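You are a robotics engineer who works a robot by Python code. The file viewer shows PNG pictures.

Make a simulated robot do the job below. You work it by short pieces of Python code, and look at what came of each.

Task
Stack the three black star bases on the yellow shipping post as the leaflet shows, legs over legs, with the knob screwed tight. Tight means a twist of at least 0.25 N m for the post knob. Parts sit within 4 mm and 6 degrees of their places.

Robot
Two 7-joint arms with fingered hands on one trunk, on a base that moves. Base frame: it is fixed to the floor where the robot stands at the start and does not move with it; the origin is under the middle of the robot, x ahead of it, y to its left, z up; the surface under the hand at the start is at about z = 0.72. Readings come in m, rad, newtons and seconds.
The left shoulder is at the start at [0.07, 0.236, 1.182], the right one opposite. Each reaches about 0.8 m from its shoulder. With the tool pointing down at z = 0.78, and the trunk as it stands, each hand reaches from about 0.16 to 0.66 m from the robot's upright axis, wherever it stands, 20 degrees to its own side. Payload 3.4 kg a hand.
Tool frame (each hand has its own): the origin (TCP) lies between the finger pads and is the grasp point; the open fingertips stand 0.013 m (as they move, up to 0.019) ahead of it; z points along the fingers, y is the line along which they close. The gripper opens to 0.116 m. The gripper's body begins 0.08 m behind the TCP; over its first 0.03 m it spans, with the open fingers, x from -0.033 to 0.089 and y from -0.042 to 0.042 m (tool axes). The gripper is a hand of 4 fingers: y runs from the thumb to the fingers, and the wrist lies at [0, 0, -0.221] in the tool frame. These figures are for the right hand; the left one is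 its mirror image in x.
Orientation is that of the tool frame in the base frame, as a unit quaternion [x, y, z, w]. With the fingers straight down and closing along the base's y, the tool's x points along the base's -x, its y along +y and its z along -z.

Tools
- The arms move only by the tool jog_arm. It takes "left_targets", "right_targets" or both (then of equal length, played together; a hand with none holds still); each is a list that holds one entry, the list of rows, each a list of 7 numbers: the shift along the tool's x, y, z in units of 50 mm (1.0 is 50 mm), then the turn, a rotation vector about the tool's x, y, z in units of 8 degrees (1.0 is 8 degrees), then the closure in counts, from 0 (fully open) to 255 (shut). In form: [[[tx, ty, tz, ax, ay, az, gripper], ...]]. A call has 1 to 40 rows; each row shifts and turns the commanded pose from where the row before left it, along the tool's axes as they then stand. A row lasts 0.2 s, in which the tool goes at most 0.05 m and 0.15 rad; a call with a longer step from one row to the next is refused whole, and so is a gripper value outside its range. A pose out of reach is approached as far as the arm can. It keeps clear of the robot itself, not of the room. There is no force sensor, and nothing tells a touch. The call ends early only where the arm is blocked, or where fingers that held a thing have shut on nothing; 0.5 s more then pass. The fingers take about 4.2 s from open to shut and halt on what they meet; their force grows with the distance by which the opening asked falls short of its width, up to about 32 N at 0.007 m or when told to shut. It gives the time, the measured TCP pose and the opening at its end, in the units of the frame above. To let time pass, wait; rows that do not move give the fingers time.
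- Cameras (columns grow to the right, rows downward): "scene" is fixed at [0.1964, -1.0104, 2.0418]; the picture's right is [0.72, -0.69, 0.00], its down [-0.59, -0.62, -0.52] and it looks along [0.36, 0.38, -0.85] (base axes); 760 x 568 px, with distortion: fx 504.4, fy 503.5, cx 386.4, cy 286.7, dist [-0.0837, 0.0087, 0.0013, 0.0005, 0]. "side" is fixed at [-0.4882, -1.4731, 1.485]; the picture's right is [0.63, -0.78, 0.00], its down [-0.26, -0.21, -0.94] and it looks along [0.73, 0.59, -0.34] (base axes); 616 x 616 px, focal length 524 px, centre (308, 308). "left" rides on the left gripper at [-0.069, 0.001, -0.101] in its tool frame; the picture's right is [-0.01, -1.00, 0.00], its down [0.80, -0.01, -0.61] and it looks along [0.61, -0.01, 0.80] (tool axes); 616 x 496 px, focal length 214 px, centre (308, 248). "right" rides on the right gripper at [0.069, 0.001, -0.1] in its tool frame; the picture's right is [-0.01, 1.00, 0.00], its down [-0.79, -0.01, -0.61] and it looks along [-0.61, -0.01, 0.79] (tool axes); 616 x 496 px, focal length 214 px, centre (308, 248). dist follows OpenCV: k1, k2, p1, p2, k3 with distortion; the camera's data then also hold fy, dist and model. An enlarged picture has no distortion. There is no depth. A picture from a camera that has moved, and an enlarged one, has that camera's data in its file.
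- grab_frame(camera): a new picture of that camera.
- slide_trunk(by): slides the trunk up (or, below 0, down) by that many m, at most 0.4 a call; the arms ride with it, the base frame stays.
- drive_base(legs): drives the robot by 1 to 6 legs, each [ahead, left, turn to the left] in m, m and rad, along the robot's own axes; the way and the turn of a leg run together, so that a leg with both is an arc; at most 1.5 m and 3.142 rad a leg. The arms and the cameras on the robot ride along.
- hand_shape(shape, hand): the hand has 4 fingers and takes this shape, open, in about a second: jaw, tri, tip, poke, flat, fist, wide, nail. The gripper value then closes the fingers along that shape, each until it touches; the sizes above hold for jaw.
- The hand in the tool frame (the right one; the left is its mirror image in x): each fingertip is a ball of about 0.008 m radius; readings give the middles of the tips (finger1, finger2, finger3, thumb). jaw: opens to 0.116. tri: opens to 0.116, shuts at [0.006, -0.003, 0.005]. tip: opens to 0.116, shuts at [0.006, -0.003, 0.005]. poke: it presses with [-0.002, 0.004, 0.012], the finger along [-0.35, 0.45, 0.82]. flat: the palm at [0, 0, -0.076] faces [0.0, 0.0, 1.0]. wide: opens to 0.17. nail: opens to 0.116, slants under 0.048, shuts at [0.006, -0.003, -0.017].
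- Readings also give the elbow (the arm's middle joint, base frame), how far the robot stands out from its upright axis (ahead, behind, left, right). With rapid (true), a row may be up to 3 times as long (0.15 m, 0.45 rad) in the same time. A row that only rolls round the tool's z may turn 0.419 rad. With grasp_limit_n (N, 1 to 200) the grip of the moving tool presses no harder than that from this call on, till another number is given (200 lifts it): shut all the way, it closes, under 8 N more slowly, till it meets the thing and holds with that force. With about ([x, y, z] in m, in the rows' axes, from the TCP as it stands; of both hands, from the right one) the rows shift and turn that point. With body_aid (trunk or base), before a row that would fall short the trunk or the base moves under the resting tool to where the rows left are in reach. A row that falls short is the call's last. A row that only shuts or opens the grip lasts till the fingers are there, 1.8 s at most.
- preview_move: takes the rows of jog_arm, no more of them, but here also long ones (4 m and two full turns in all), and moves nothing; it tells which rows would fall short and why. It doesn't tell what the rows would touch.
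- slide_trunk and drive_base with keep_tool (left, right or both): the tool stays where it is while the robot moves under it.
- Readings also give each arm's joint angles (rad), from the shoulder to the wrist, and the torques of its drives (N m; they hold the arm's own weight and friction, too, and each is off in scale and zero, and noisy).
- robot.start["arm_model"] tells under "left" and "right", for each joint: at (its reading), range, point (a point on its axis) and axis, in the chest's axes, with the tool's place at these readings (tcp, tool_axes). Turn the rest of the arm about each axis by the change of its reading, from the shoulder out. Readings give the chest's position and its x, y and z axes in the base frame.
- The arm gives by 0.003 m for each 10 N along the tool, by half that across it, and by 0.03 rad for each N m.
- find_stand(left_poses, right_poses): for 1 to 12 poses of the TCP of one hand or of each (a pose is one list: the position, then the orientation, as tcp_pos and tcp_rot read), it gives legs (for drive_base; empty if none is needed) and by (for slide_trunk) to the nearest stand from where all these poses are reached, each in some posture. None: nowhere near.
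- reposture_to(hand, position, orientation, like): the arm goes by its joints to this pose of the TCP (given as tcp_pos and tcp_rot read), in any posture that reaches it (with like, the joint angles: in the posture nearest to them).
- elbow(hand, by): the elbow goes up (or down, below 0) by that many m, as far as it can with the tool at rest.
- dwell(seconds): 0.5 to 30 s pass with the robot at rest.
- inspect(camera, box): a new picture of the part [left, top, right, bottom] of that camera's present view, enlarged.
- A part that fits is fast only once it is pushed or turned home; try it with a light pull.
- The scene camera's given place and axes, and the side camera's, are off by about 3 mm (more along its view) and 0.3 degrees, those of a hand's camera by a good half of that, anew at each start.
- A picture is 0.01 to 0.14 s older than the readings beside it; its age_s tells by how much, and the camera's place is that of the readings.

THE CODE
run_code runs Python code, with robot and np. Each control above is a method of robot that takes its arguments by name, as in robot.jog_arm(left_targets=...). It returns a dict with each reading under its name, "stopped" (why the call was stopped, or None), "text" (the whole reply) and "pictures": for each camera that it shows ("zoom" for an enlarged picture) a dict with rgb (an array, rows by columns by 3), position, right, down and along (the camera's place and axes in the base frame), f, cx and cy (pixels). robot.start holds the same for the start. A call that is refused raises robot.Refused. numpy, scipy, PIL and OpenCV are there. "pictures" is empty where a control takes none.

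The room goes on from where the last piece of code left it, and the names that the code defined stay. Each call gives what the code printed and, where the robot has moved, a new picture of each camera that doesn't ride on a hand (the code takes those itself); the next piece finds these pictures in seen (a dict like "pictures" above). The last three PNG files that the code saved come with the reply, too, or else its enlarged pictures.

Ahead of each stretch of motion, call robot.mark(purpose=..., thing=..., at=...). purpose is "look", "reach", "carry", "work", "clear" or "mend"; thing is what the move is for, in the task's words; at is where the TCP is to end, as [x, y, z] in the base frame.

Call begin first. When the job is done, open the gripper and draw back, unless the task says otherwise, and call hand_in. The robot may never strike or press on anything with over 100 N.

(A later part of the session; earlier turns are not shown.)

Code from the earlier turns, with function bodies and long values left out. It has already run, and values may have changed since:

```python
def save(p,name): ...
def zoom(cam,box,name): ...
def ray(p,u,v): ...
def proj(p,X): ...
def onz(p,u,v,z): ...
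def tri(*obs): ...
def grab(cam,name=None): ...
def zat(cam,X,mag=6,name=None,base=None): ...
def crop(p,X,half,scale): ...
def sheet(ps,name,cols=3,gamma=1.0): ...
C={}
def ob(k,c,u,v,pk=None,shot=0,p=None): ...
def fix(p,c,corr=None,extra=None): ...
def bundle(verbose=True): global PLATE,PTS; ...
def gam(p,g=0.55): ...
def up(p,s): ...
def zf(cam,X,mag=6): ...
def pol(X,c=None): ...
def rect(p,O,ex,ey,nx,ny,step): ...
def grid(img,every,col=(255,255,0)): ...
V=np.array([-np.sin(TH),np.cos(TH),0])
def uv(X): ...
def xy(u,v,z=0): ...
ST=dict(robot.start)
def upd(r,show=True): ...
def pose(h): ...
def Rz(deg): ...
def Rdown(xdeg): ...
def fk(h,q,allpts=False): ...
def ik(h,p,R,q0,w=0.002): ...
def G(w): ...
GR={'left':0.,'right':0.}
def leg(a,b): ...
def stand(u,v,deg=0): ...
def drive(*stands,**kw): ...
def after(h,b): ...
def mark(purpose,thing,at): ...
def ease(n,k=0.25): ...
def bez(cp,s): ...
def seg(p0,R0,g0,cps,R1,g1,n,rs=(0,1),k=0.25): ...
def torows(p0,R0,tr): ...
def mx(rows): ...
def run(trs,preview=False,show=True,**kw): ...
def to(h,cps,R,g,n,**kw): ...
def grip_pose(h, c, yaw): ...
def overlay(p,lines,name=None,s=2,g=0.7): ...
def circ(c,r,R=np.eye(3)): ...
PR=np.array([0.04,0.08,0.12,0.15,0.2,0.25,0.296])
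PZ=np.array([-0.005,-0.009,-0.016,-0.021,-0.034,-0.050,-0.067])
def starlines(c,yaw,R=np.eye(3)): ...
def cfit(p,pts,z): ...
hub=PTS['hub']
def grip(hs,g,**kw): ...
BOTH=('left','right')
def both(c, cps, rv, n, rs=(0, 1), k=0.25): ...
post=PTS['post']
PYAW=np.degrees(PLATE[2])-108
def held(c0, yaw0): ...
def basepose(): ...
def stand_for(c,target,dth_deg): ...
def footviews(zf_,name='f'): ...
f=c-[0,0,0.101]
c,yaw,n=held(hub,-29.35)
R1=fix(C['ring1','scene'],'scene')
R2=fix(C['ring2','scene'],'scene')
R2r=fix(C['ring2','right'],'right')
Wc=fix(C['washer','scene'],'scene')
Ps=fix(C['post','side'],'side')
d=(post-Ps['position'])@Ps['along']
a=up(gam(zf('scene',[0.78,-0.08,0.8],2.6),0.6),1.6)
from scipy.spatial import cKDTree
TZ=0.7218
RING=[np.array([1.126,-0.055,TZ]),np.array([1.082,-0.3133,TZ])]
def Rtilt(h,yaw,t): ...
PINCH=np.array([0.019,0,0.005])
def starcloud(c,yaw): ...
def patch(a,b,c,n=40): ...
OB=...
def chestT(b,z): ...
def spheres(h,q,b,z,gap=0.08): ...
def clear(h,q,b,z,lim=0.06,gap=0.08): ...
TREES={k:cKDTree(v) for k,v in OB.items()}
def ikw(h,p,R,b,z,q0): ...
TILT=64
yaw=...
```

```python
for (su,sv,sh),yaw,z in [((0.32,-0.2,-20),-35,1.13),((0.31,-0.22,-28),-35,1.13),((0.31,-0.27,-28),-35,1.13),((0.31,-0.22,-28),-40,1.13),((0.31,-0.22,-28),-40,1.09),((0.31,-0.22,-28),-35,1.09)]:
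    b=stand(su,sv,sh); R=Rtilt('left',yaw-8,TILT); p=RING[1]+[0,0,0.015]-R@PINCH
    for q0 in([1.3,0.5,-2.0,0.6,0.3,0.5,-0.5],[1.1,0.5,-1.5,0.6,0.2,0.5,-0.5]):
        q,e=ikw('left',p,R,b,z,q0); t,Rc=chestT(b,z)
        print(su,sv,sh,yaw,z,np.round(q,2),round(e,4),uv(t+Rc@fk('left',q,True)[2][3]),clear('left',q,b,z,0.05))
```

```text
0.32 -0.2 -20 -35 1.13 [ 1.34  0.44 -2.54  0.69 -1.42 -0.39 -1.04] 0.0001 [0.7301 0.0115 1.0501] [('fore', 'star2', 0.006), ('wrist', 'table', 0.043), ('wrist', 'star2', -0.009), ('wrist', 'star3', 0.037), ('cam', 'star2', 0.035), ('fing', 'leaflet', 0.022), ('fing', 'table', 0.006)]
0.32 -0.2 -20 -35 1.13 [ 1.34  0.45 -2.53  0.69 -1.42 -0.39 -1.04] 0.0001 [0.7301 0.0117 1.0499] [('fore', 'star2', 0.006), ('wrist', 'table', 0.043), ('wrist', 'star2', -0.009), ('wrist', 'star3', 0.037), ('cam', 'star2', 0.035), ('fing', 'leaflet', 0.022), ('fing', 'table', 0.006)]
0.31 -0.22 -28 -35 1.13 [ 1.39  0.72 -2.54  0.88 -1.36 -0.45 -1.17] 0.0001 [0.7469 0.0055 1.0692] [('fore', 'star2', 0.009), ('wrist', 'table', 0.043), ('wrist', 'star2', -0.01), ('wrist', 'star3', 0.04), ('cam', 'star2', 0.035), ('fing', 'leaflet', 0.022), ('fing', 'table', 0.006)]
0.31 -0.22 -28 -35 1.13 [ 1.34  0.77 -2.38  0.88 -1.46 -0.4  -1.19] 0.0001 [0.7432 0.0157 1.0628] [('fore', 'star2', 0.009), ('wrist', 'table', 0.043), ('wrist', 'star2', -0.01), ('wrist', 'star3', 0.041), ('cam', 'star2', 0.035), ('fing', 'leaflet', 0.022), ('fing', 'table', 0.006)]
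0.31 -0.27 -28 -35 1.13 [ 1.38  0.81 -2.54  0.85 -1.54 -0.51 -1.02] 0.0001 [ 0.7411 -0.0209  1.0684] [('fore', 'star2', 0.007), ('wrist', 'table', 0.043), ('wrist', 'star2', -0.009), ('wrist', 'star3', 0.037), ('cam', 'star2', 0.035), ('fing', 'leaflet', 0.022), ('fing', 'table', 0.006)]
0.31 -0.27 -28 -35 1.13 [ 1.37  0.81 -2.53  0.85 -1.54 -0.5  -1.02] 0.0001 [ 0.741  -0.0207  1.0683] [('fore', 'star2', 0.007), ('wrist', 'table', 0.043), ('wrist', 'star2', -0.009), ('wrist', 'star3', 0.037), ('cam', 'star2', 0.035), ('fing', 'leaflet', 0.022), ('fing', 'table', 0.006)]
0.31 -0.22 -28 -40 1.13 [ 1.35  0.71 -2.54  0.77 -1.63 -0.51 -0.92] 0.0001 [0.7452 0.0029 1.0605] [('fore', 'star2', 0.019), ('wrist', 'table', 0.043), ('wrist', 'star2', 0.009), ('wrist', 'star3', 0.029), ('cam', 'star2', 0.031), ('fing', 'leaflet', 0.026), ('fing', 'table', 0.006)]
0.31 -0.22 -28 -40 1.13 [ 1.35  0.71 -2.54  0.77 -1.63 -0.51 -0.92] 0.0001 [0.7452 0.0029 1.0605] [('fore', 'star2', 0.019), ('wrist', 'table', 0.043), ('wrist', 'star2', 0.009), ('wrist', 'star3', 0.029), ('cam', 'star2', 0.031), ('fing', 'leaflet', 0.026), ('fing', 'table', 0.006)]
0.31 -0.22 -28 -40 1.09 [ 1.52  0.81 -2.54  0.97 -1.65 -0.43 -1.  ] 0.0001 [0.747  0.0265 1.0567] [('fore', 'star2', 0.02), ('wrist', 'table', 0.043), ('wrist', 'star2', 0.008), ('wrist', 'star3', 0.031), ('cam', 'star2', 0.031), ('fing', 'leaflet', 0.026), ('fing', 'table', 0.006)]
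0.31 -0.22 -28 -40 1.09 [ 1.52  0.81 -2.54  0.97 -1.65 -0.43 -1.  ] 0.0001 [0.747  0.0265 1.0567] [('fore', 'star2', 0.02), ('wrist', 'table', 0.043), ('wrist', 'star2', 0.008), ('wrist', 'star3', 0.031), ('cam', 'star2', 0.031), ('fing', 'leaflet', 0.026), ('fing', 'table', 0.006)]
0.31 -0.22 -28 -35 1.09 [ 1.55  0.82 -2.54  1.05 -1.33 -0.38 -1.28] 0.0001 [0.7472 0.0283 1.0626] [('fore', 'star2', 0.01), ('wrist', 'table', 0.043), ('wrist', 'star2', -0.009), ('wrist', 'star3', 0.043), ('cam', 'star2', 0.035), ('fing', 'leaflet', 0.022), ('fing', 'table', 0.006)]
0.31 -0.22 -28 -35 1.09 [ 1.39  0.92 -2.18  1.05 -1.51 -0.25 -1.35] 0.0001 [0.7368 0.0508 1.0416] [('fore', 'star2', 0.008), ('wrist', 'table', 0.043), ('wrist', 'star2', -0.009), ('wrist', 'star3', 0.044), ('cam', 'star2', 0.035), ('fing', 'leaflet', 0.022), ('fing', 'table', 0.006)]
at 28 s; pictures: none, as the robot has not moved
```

```python
TILT=42
for (su,sv,sh),yaw,z in [((0.31,-0.12,-25),-15,1.13),((0.31,-0.09,-27),-15,1.13),((0.31,-0.09,-27),-20,1.13),((0.31,-0.09,-27),-10,1.13)]:
    b=stand(su,sv,sh); R=Rtilt('left',yaw-8,TILT); p=RING[0]+[0,0,0.017]-R@PINCH
    for q0 in([1.3,0.5,-2.0,0.6,-1.5,0.5,0],[1.1,0.5,-1.5,0.6,-1.5,0.5,0]):
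        q,e=ikw('left',p,R,b,z,q0); t,Rc=chestT(b,z)
        print(su,sv,sh,yaw,z,np.round(q,2),round(e,4),uv(t+Rc@fk('left',q,True)[2][3]),clear('left',q,b,z,0.05))
print()
for (su,sv,sh),yaw,z in [((0.27,-0.45,-27),-80,1.13),((0.27,-0.52,-27),-80,1.13),((0.27,-0.52,-27),-95,1.13),((0.27,-0.6,-27),-95,1.13)]:
    b=stand(su,sv,sh); q=[1.6,0.3,-1.8,1.2,-1.2,0.8,0]
    for zz,tl in((1.08,42),(0.96,42),(0.9,68),(0.848,68)):
        R=Rtilt('left',yaw-8,tl); p=np.array([post[0],post[1],zz])-R@PINCH
        q,e=ikw('left',p,R,b,z,q); t,Rc=chestT(b,z)
        print(su,sv,sh,yaw,zz,np.round(q,2),round(e,4),uv(t+Rc@fk('left',q,True)[2][3]),clear('left',q,b,z,0.04,0.055))
```

```text
0.31 -0.12 -25 -15 1.13 [ 1.15  0.9  -1.65  0.7  -1.33  0.38 -1.69] 0.0002 [0.7159 0.1677 1.0502] [('fing', 'table', 0.008)]
0.31 -0.12 -25 -15 1.13 [ 1.06  0.9  -1.43  0.7  -1.5   0.43 -1.67] 0.0001 [0.7114 0.1695 1.0396] [('fing', 'table', 0.008)]
0.31 -0.09 -27 -15 1.13 [ 1.23  0.94 -1.82  0.81 -1.44  0.33 -1.45] 0.0001 [0.726  0.1919 1.0624] [('fing', 'table', 0.008)]
0.31 -0.09 -27 -15 1.13 [ 1.11  0.94 -1.56  0.81 -1.6   0.39 -1.44] 0.0001 [0.7202 0.196  1.0493] [('fing', 'table', 0.008)]
0.31 -0.09 -27 -20 1.13 [ 1.13  0.94 -1.61  0.75 -1.31  0.39 -1.77] 0.0002 [0.7217 0.1935 1.0506] [('fing', 'table', 0.008)]
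0.31 -0.09 -27 -20 1.13 [ 1.03  0.93 -1.38  0.75 -1.48  0.44 -1.75] 0.0001 [0.7169 0.1953 1.0394] [('fing', 'table', 0.008)]
0.31 -0.09 -27 -10 1.13 [ 1.34  0.91 -2.04  0.84 -1.58  0.29 -1.1 ] 0.0001 [0.7318 0.1852 1.0752] [('fing', 'table', 0.008)]
0.31 -0.09 -27 -10 1.13 [ 1.19  0.94 -1.72  0.84 -1.76  0.38 -1.13] 0.0001 [0.7242 0.1932 1.0583] [('fing', 'table', 0.008)]

0.27 -0.45 -27 -80 1.08 [ 1.95  0.42 -1.64  1.59 -1.42  0.95 -1.26] 0.0 [ 0.696  -0.3048  1.226 ] [('fing', 'post', 0.033)]
0.27 -0.45 -27 -80 0.96 [ 1.78  0.44 -1.79  1.7  -1.69  0.74 -1.13] 0.0 [ 0.7089 -0.3053  1.1791] [('wrist', 'post', 0.016), ('cam', 'post', 0.027), ('fing', 'post', 0.006)]
0.27 -0.45 -27 -80 0.9 [ 1.07  0.65 -1.41  1.87 -2.6   0.44 -0.9 ] 0.0001 [ 0.6914 -0.239   1.0227] [('wrist', 'post', 0.039), ('cam', 'post', 0.034), ('fing', 'post', 0.006)]
0.27 -0.45 -27 -80 0.848 [ 0.95  0.61 -1.4   1.77 -2.71  0.36 -0.91] 0.0 [ 0.6775 -0.2417  0.994 ] [('wrist', 'post', 0.039), ('cam', 'post', 0.021), ('fing', 'post', 0.006), ('fing', 'star1', 0.009)]
0.27 -0.52 -27 -80 1.08 [ 1.96  0.68 -1.61  1.85 -1.43  0.98 -1.26] 0.0 [ 0.699  -0.306   1.2167] [('fing', 'post', 0.033)]
0.27 -0.52 -27 -80 0.96 [ 1.77  0.7  -1.76  1.95 -1.73  0.77 -1.14] 0.0 [ 0.7099 -0.3043  1.17  ] [('wrist', 'post', 0.016), ('cam', 'post', 0.027), ('fing', 'post', 0.006)]
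0.27 -0.52 -27 -80 0.9 [ 1.03  0.91 -1.41  2.07 -2.58  0.38 -0.92] 0.0001 [ 0.6786 -0.2405  1.0371] [('wrist', 'post', 0.039), ('cam', 'post', 0.034), ('fing', 'post', 0.006)]
0.27 -0.52 -27 -80 0.848 [ 0.88  0.86 -1.38  1.97 -2.71  0.3  -0.92] 0.0 [ 0.6666 -0.2446  1.0076] [('wrist', 'post', 0.039), ('cam', 'post', 0.021), ('fing', 'post', 0.006), ('fing', 'star1', 0.009)]
0.27 -0.52 -27 -95 1.08 [ 1.81  0.67 -1.46  1.73 -1.27  1.06 -1.67] 0.0 [ 0.7075 -0.3115  1.1881] [('fing', 'post', 0.033)]
0.27 -0.52 -27 -95 0.96 [ 1.62  0.72 -1.6   1.83 -1.46  0.83 -1.67] 0.0 [ 0.7123 -0.3022  1.1413] [('wrist', 'post', 0.016), ('cam', 'post', 0.027), ('fing', 'post', 0.007)]
0.27 -0.52 -27 -95 0.9 [ 1.12  0.9  -1.44  1.9  -1.31  0.32 -2.21] 0.0001 [ 0.6851 -0.2453  1.0499] [('wrist', 'post', 0.039), ('cam', 'post', 0.035), ('fing', 'post', 0.007)]
0.27 -0.52 -27 -95 0.848 [ 0.95  0.85 -1.38  1.8  -1.23  0.3  -2.43] 0.0 [ 0.6742 -0.2513  1.0171] [('wrist', 'post', 0.039), ('cam', 'post', 0.022), ('fing', 'post', 0.007), ('fing', 'star1', 0.009)]
0.27 -0.6 -27 -95 1.08 [ 1.79  0.95 -1.41  1.95 -1.21  1.11 -1.73] 0.0 [ 0.6911 -0.3174  1.1741] [('fing', 'post', 0.033)]
0.27 -0.6 -27 -95 0.96 [ 1.59  1.01 -1.56  2.05 -1.42  0.87 -1.77] 0.0 [ 0.6894 -0.305   1.1336] [('wrist', 'post', 0.016), ('cam', 'post', 0.027), ('fing', 'post', 0.007)]
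0.27 -0.6 -27 -95 0.9 [ 0.96  1.18 -1.31  2.05 -1.01  0.37 -2.56] 0.0001 [ 0.6495 -0.2567  1.0619] [('wrist', 'post', 0.039), ('cam', 'post', 0.035), ('fing', 'post', 0.007)]
0.27 -0.6 -27 -95 0.848 [ 0.79  1.11 -1.26  1.96 -0.93  0.35 -2.77] 0.0 [ 0.6446 -0.2645  1.0342] [('wrist', 'post', 0.039), ('cam', 'post', 0.022), ('fing', 'post', 0.007), ('fing', 'star1', 0.009)]
at 28 s; pictures: none, as the robot has not moved
```

```python
TILT=38; RYAW=-18-8
SR=stand(0.315,-0.09,-27)
def rebase(p,R,b_from,b_to):
    Q_=Rz(np.degrees(b_to[2]-b_from[2]))
    return Q_@(np.array(p)-[b_from[0],b_from[1],0])+[b_to[0],b_to[1],0], Q_@R
def inrobot(x,y,z):
    b=basepose(); return Rz(np.degrees(b[2]))@[x,y,z]+[b[0],b[1],0]
Rg=Rtilt('left',RYAW,TILT); pg=RING[0]+[0,0,0.017]-Rg@PINCH
print(ikw('left',pg,Rg,SR,1.131,[1.2,0.9,-1.7,0.7,-1.4,0.4,-1.6]))
pre=pg+[0,0,0.21]-0.04*np.array([np.cos(np.radians(RYAW)),np.sin(np.radians(RYAW)),0])
pl,Rl=rebase(pre,Rg,SR,basepose()); print(uv(pl))
GRs=dict(GR); GR['left']=GR['right']=G(0.06)
p0=pose('left')[0]; p1=pose('right')[0]; pr=inrobot(0.36,-0.14,0.98)
trs={'left':to('left',[p0+[0,0,0.15],p0+[0,0,0.17],pl],Rl,G(0.085),22,rs=(0.14,1),k=0.15),
     'right':to('right',[p1+[0,0,0.12],p1+[0,0,0.17],pr],None,G(0.075),22,k=0.15)}
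r=run(trs,preview=True); GR.update(GRs)
print(np.array([uv(t[0]) for t in trs['left']]))
```

```text
(array([ 1.1827,  0.9128, -1.6764,  0.7321, -1.3514,  0.459 , -1.6652]), 7.733479338264612e-06)
[ 0.7995 -0.2265  0.9644]
left 22 rows max (0.0267, 0.109)
right 22 rows max (0.0142, 0.0)
every row is in reach
left fingertips at the last pose, as now bent (base frame): [[0.776, -0.31, 0.966], [0.746, -0.308, 0.942], [0.746, -0.361, 0.943], [0.775, -0.359, 0.965]]
right fingertips at the last pose, as now bent (base frame): [[0.382, -0.969, 0.972], [0.396, -0.934, 0.972], [0.445, -0.957, 0.973], [0.427, -0.99, 0.973]]
[[ 0.6851 -0.6231  0.809 ]
 [ 0.6851 -0.623   0.8251]
 [ 0.6853 -0.6224  0.8493]
 [ 0.686  -0.62    0.8759]
 [ 0.6879 -0.6132  0.9016]
 [ 0.692  -0.5991  0.9237]
 [ 0.698  -0.5782  0.9391]
 [ 0.705  -0.5542  0.9485]
 [ 0.7122 -0.5292  0.9545]
 [ 0.7195 -0.5038  0.9585]
 [ 0.7269 -0.4783  0.9611]
 [ 0.7342 -0.4527  0.9629]
 [ 0.7416 -0.427   0.9641]
 [ 0.749  -0.4014  0.9648]
 [ 0.7564 -0.3757  0.9653]
 [ 0.7638 -0.35    0.9655]
 [ 0.7713 -0.3244  0.9655]
 [ 0.7787 -0.2987  0.9653]
 [ 0.7861 -0.273   0.9651]
 [ 0.7928 -0.2497  0.9648]
 [ 0.7973 -0.2342  0.9646]
 [ 0.7995 -0.2265  0.9644]]
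at 28 s; pictures: scene, side
```

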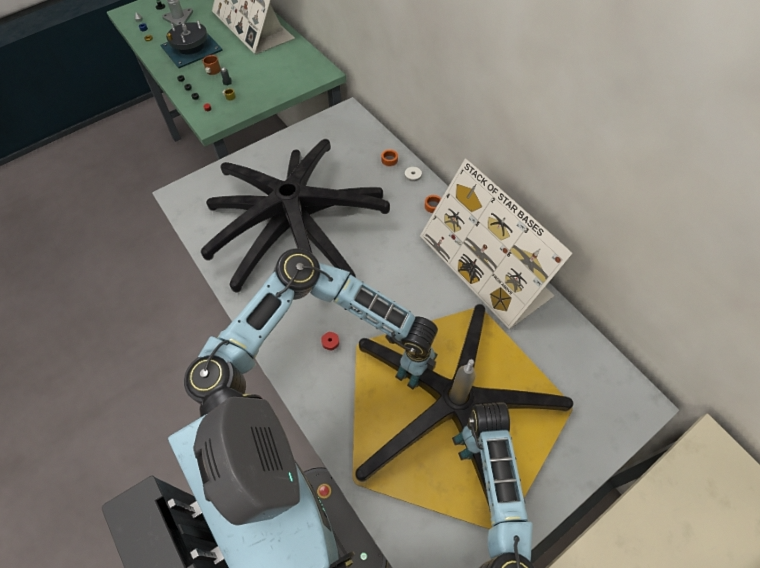

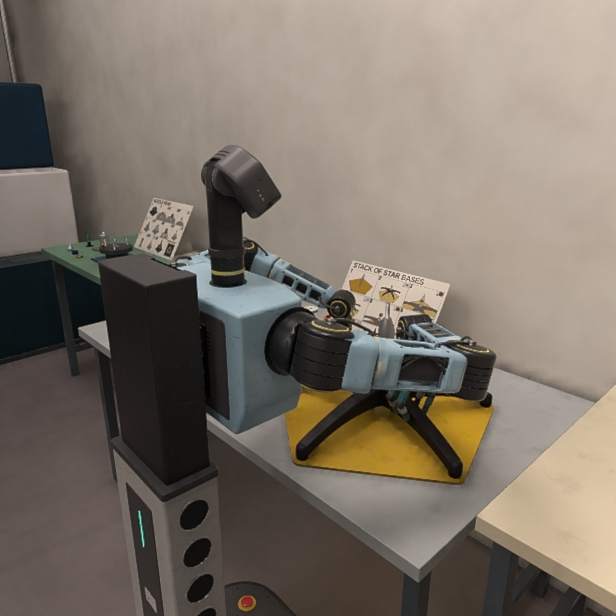

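```python
mark('clear','first star base',pl)
r=grip(BOTH,G(0.06))
p0=pose('left')[0]; p1=pose('right')[0]
trs={'left':to('left',[p0+[0,0,0.15],p0+[0,0,0.17],pl],Rl,G(0.085),20,rs=(0.14,1),k=0.15),
     'right':to('right',[p1+[0,0,0.12],p1+[0,0,0.17],pr],None,G(0.075),20,k=0.15)}
r=run(trs)
mark('reach','first spacer ring',pg)
r=drive(SR)
print(uv(np.r_[basepose()[:2],0]),uv(pose('left')[0]))
def ringlines(c,h=0.025,ri=0.0222): return [circ(c,0.03),circ(c+[0,0,h],0.03),circ(c+[0,0,h],ri)]
q=overlay(fix(grab('left'),'left'),ringlines(RING[0])+ringlines(RING[1])+[PTS['washer']],'z1.png')
F=footviews(0.730)
```

```text
t 28.7 stopped None base [0.0785, -0.7665, -0.158] chest [0.0831, -0.7689, 1.1307]
  left [ 0.5904 -0.7127  0.7955] x [ 0.183  -0.9831  0.0077] z [ 0.0231 -0.0036 -0.9997] gap 0.0597 
    q [ 1.649  0.557 -2.019  1.602 -1.536  1.15   1.372] tau [12.56 -0.86  7.09 -0.13  0.02 -0.11 -0.06] elb [ 0.4507 -0.4648  1.1382]
  right [ 0.5579 -0.9493  0.7967] x [-0.4277 -0.9039  0.0016] z [ 0.0219 -0.0122 -0.9997] gap 0.0604 
    q [ 1.307  0.506 -1.557  1.522 -1.824  1.438  1.314] tau [12.37 -0.95  4.6   1.32 -0.04  0.   -0.06] elb [ 0.3364 -1.1559  1.0656]
left 20 rows max (0.0294, 0.12)
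right 20 rows max (0.0155, 0.0)
t 34.1 stopped None base [0.0786, -0.7665, -0.158] chest [0.0827, -0.7681, 1.1279]
  left [ 0.7609 -0.335   0.9635] x [-0.785   0.0025 -0.6195] z [ 0.6195 -0.0051 -0.785 ] gap 0.0837 
    q [ 1.988  1.316 -2.058  1.377 -1.607  0.857 -1.319] tau [ 9.02 -5.07  7.93 -0.25 -0.01 -0.7  -0.05] elb [ 0.3184 -0.3068  1.1546]
  right [ 0.4138 -0.961   0.9821] x [-0.4277 -0.9039  0.0027] z [ 0.023  -0.0139 -0.9996] gap 0.0736 
    q [ 1.576  0.846 -1.311  2.22  -1.433  1.78   1.667] tau [ 9.16 -0.69  4.18 -0.24 -0.07  0.    0.  ] elb [ 0.2804 -1.227   1.1354]
legs [[-0.03360517713028599, 0.6758143485785084, -0.45162525701624123]] target [ 0.2994 -0.133  -0.6109]
t 38.5 stopped None base [0.3067, -0.1337, -0.623] chest [0.3104, -0.1335, 1.1278]
  left [ 1.1092 -0.0476  0.9622] x [-0.7041  0.3522 -0.6166] z [ 0.5495 -0.2798 -0.7872] gap 0.0837 
    q [ 1.986  1.311 -2.058  1.37  -1.602  0.857 -1.325] tau [ 9.13 -4.74  7.99 -0.18 -0.06 -0.65  0.01] elb [0.7287 0.1737 1.1546]
  right [ 0.5199 -0.4539  0.9814] x [-0.7861 -0.618   0.0009] z [ 0.0161 -0.022  -0.9996] gap 0.0736 
    q [ 1.578  0.846 -1.311  2.222 -1.433  1.78   1.669] tau [ 9.28 -0.83  4.12 -0.44 -0.08  0.02 -0.05] elb [ 0.2776 -0.635   1.1369]
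[ 0.3223 -0.0897  0.    ] [1.105  0.1072 0.9622]
at 39 s; pictures: scene, side, z1.png, f_scene.png, f_side.png
```

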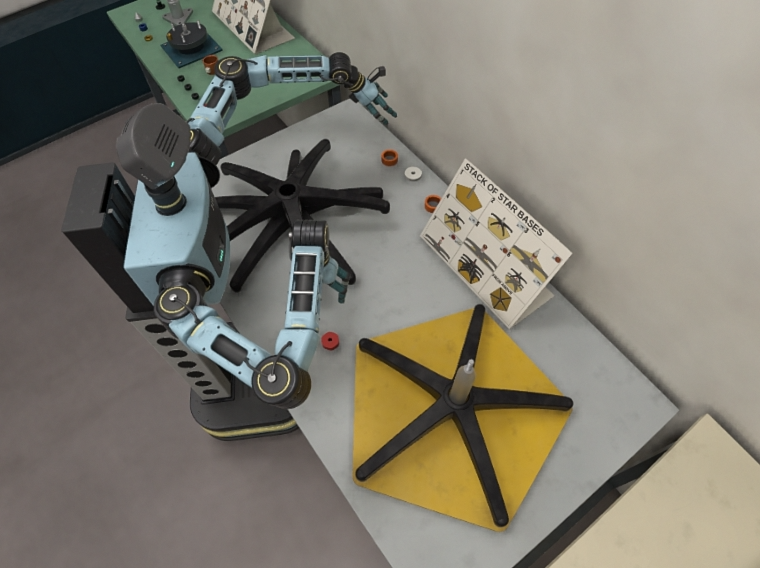

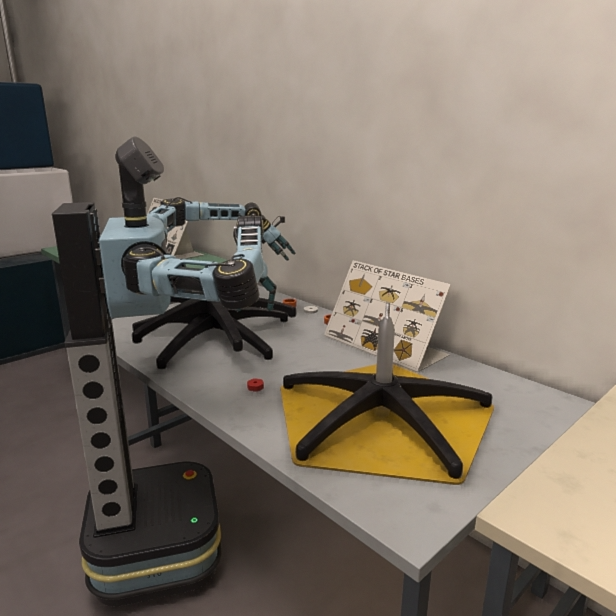

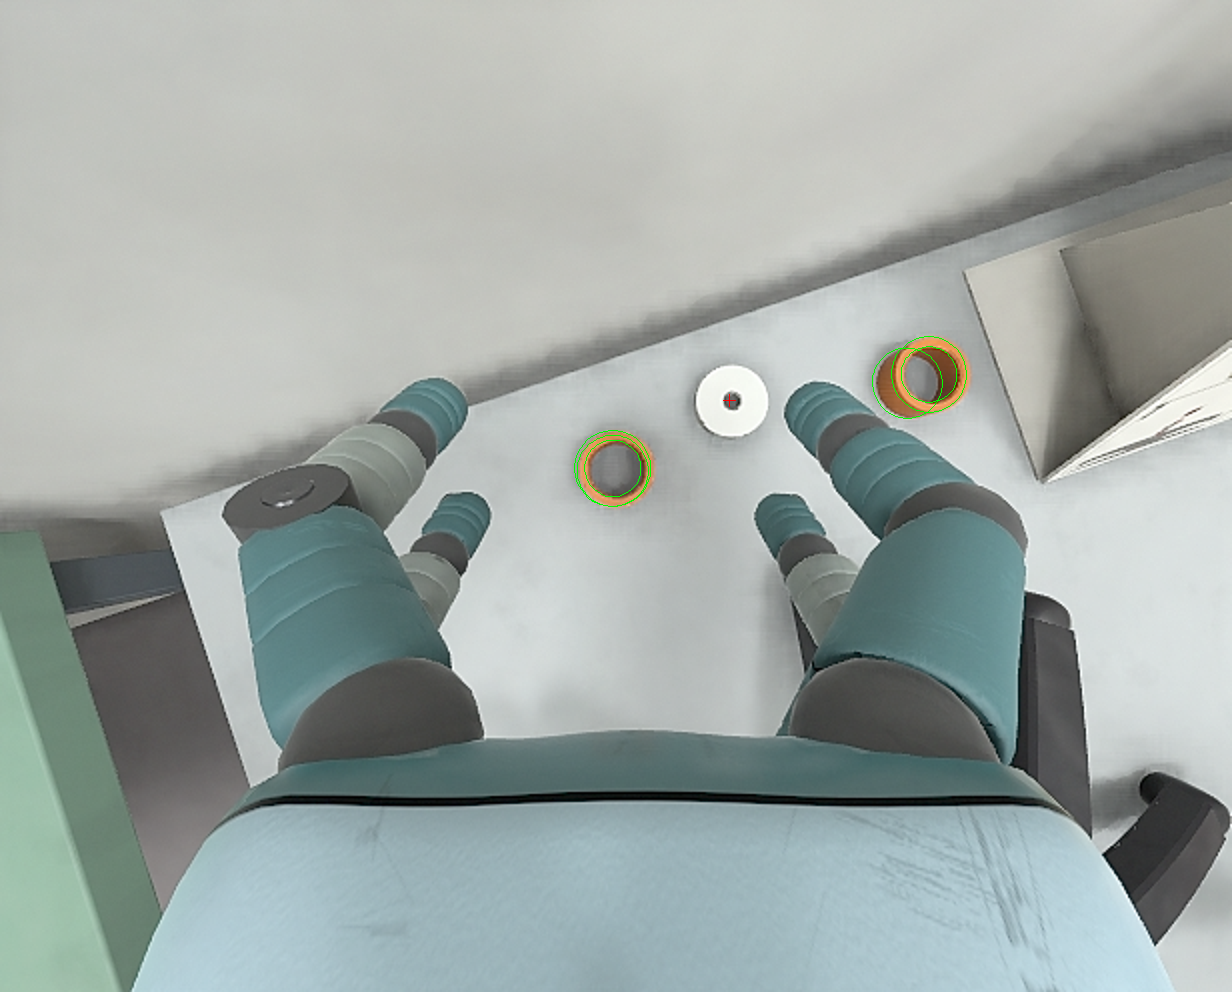

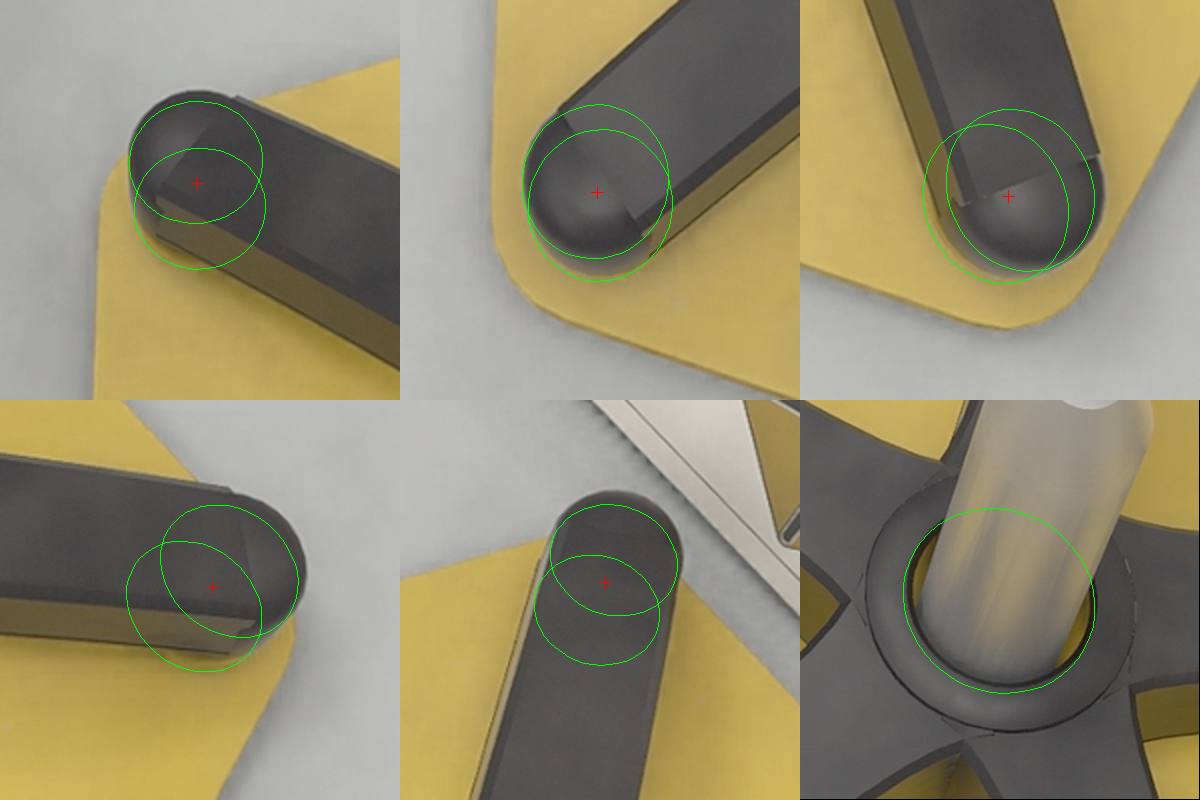

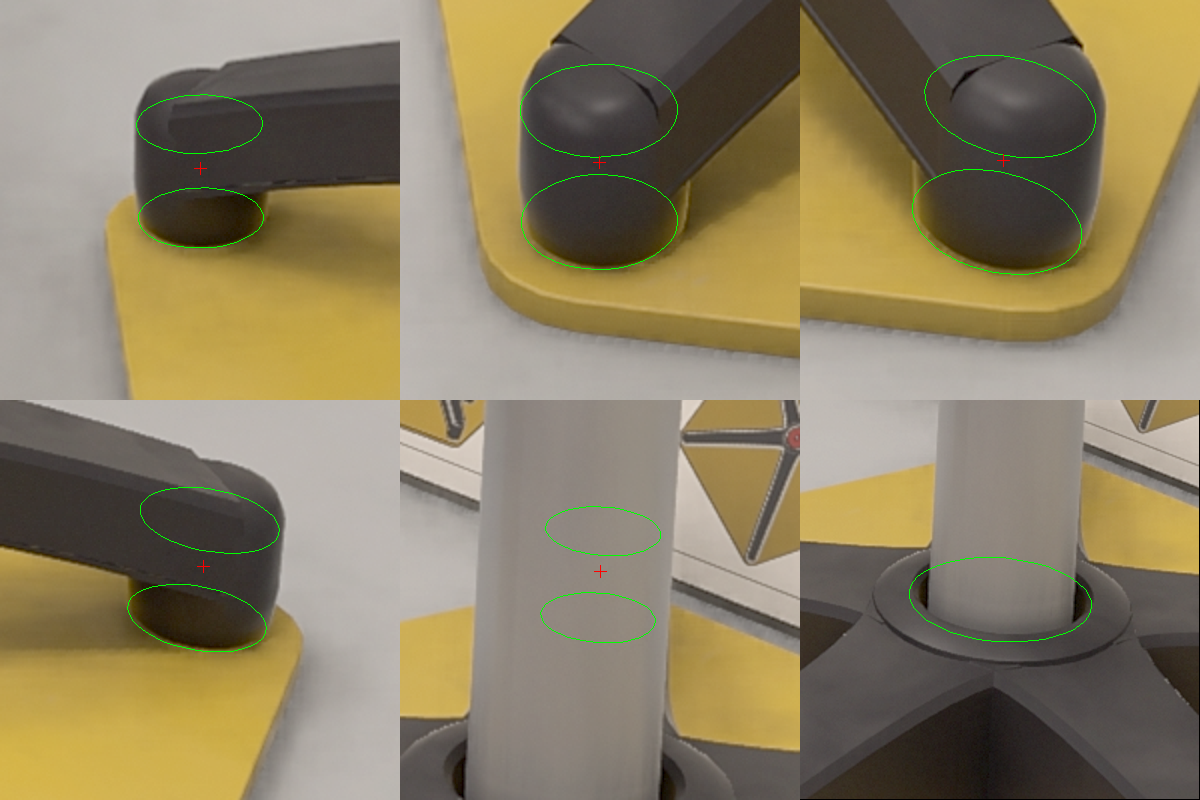

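```python
RING[0]=RING[0]+[-0.0003,-0.0007,0]
Rg=Rtilt('left',RYAW-0.5,TILT); pg=RING[0]+[0,0,0.017]-Rg@PINCH
trs={'left':to('left',[pg+[0,0,0.1],pg],Rg,G(0.08),9)}
r=run(trs,preview=True)
if 'every row is in reach' in r['text']:
    r=run(trs)
    p,R=pose('left'); print('pinch',p+R@PINCH-RING[0],ST['left_fingertips'])
    q=overlay(fix(grab('left'),'left'),ringlines(RING[0]),'z1.png')
    sheet([up(zf('scene',RING[0]+[0,0,0.03]),1),up(zf('side',RING[0]+[0,0,0.03]),1)],'z2.png',cols=2,gamma=0.8)
```

```text
left 9 rows max (0.0285, 0.001)
every row is in reach
left fingertips at the last pose, as now bent (base frame): [[1.175, -0.026, 0.763], [1.147, -0.012, 0.74], [1.104, -0.102, 0.739], [1.129, -0.116, 0.763]]
left 9 rows max (0.0285, 0.001)
t 41.4 stopped None base [0.3066, -0.1337, -0.623] chest [0.3086, -0.134, 1.1295]
  left [ 1.1365 -0.0638  0.7549] x [-0.7067  0.3496 -0.6151] z [ 0.5524 -0.2707 -0.7884] gap 0.0797 
    q [ 1.342  0.969 -1.976  0.862 -1.264  0.375 -1.567] tau [11.42  1.53  5.51 -1.49  0.04 -0.59 -0.01] elb [0.7592 0.0881 1.078 ]
  right [ 0.5197 -0.4544  0.9812] x [-0.7861 -0.618   0.0009] z [ 0.0161 -0.022  -0.9996] gap 0.0736 
    q [ 1.578  0.848 -1.311  2.222 -1.433  1.78   1.669] tau [ 9.39 -0.7   4.07 -0.32 -0.04  0.01 -0.02] elb [ 0.2776 -0.635   1.1369]
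pinch [ 0.0001 -0.0028  0.0175] [[-0.0197, 0.0493, 0.0049], [0.0189, 0.0491, 0.0045], [0.0187, -0.0488, 0.0054], [-0.0183, -0.0488, 0.0043]]
at 41 s; pictures: scene, side, z1.png, z2.png
```

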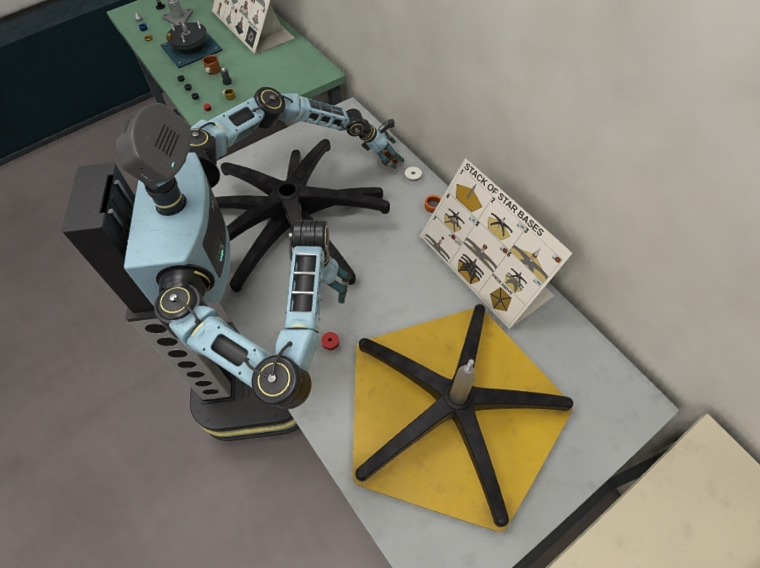

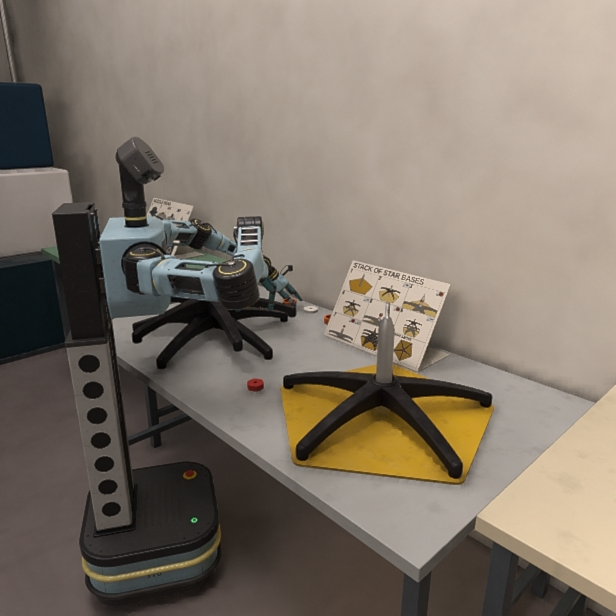

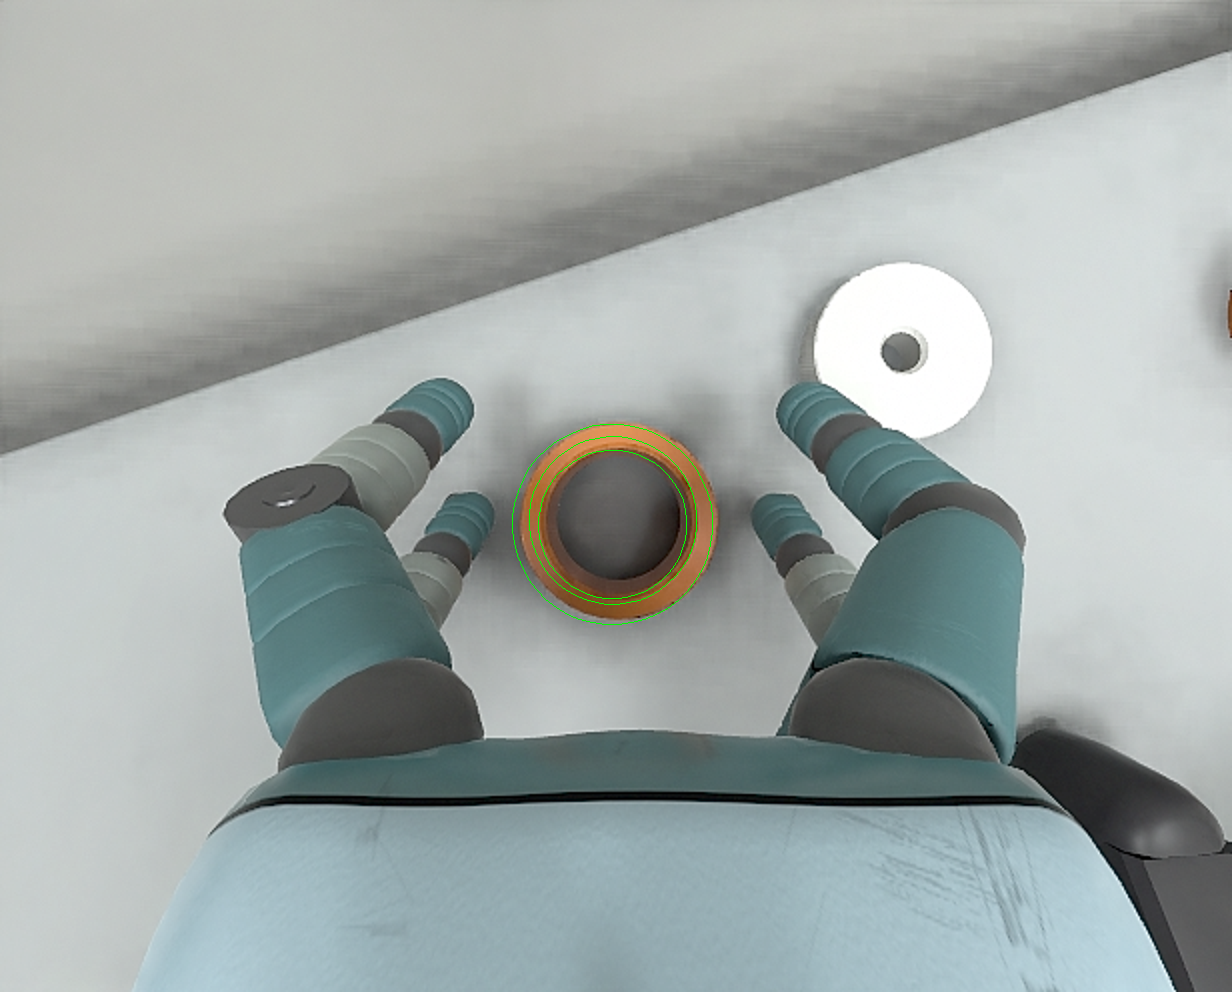

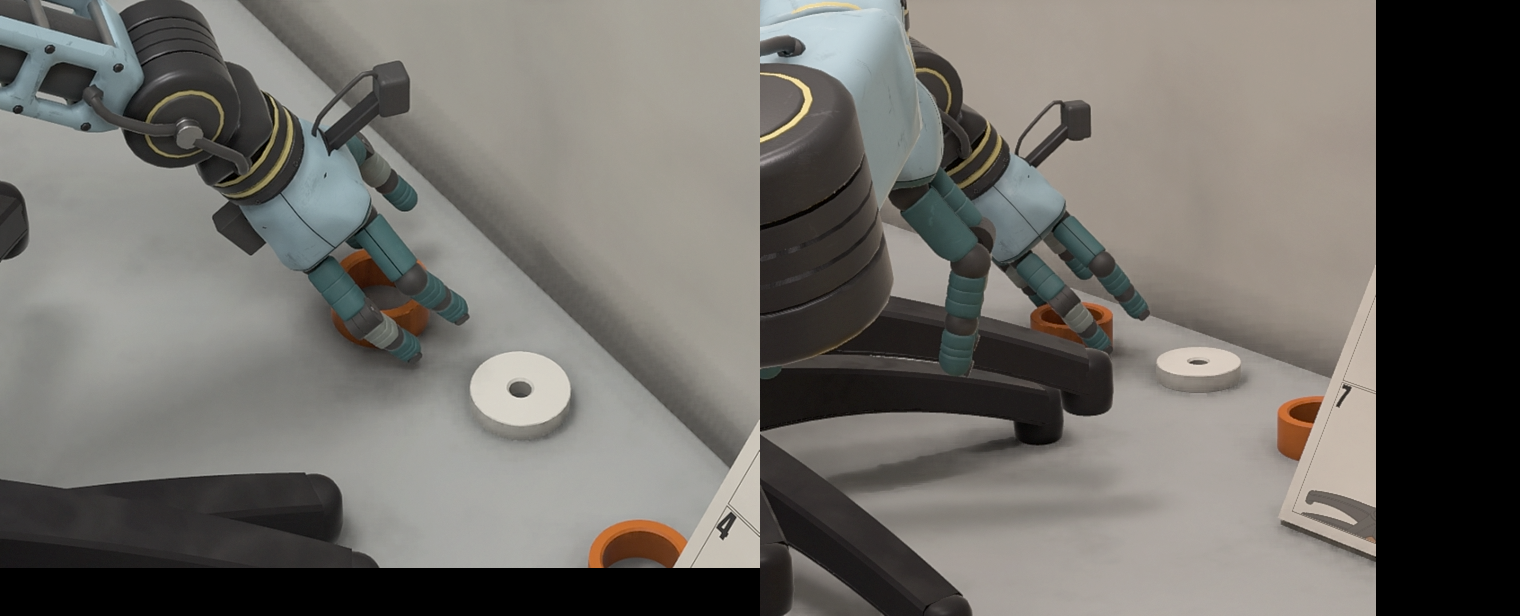

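```python
r=grip(['left'],G(0.052),grasp_limit_n=8)
print(ST['left_fingertips'])
g1=grab('left')
mark('carry','first spacer ring',[post[0],post[1],0.866])
p,R=pose('left')
r=run({'left':to('left',[p+[0,0,0.05]],None,None,4)})
print(ST['left_fingertips'])
g2=grab('left')
sheet([up(g1,1.3),up(g2,1.3)],'z1.png',cols=2,gamma=0.8)
p,R=pose('left'); cr=p+R@PINCH-[0,0,0.017]
sheet([overlay(crop(zf(c_,cr),cr,150,2),ringlines(cr),s=1) for c_ in('scene','side')],'z2.png',cols=2)
```

```text
t 42.8 stopped None base [0.3066, -0.1337, -0.623] chest [0.3086, -0.134, 1.1295]
  left [ 1.1364 -0.0638  0.755 ] x [-0.7067  0.3496 -0.6151] z [ 0.5524 -0.2707 -0.7884] gap 0.053 
    q [ 1.342  0.969 -1.976  0.862 -1.265  0.375 -1.567] tau [11.66  1.94  5.38 -1.51  0.02 -0.65 -0.02] elb [0.7592 0.0881 1.078 ]
  right [ 0.5196 -0.4544  0.9812] x [-0.7861 -0.6181  0.0003] z [ 0.0154 -0.0201 -0.9997] gap 0.0736 
    q [ 1.578  0.848 -1.311  2.222 -1.433  1.78   1.669] tau [ 9.19 -0.4   4.08 -0.3  -0.04  0.01 -0.01] elb [ 0.2776 -0.635   1.1369]
[[-0.0189, 0.0336, 0.0036], [0.0196, 0.0364, 0.0053], [0.0185, -0.0362, 0.0054], [-0.0181, -0.0328, 0.0034]]
left 4 rows max (0.0152, 0.0)
t 44.2 stopped None base [0.3066, -0.1337, -0.623] chest [0.3098, -0.135, 1.1281]
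  left [ 1.1363 -0.0624  0.8067] x [-0.7067  0.3496 -0.6151] z [ 0.5524 -0.2707 -0.7884] gap 0.053 
    q [ 1.546  1.056 -2.094  1.021 -1.368  0.443 -1.438] tau [11.73  0.35  6.54 -1.41  0.05 -0.63 -0.04] elb [0.7581 0.1101 1.1083]
  right [ 0.5198 -0.4544  0.9812] x [-0.7861 -0.618   0.0009] z [ 0.0161 -0.022  -0.9996] gap 0.0736 
    q [ 1.576  0.848 -1.312  2.222 -1.435  1.778  1.669] tau [ 9.43 -0.34  4.14 -0.22 -0.05 -0.01  0.02] elb [ 0.2776 -0.635   1.1369]
[[-0.0186, 0.0339, 0.0052], [0.0196, 0.0364, 0.0053], [0.0185, -0.0362, 0.0054], [-0.0182, -0.0345, 0.0037]]
at 44 s; pictures: scene, side, z1.png, z2.png
```

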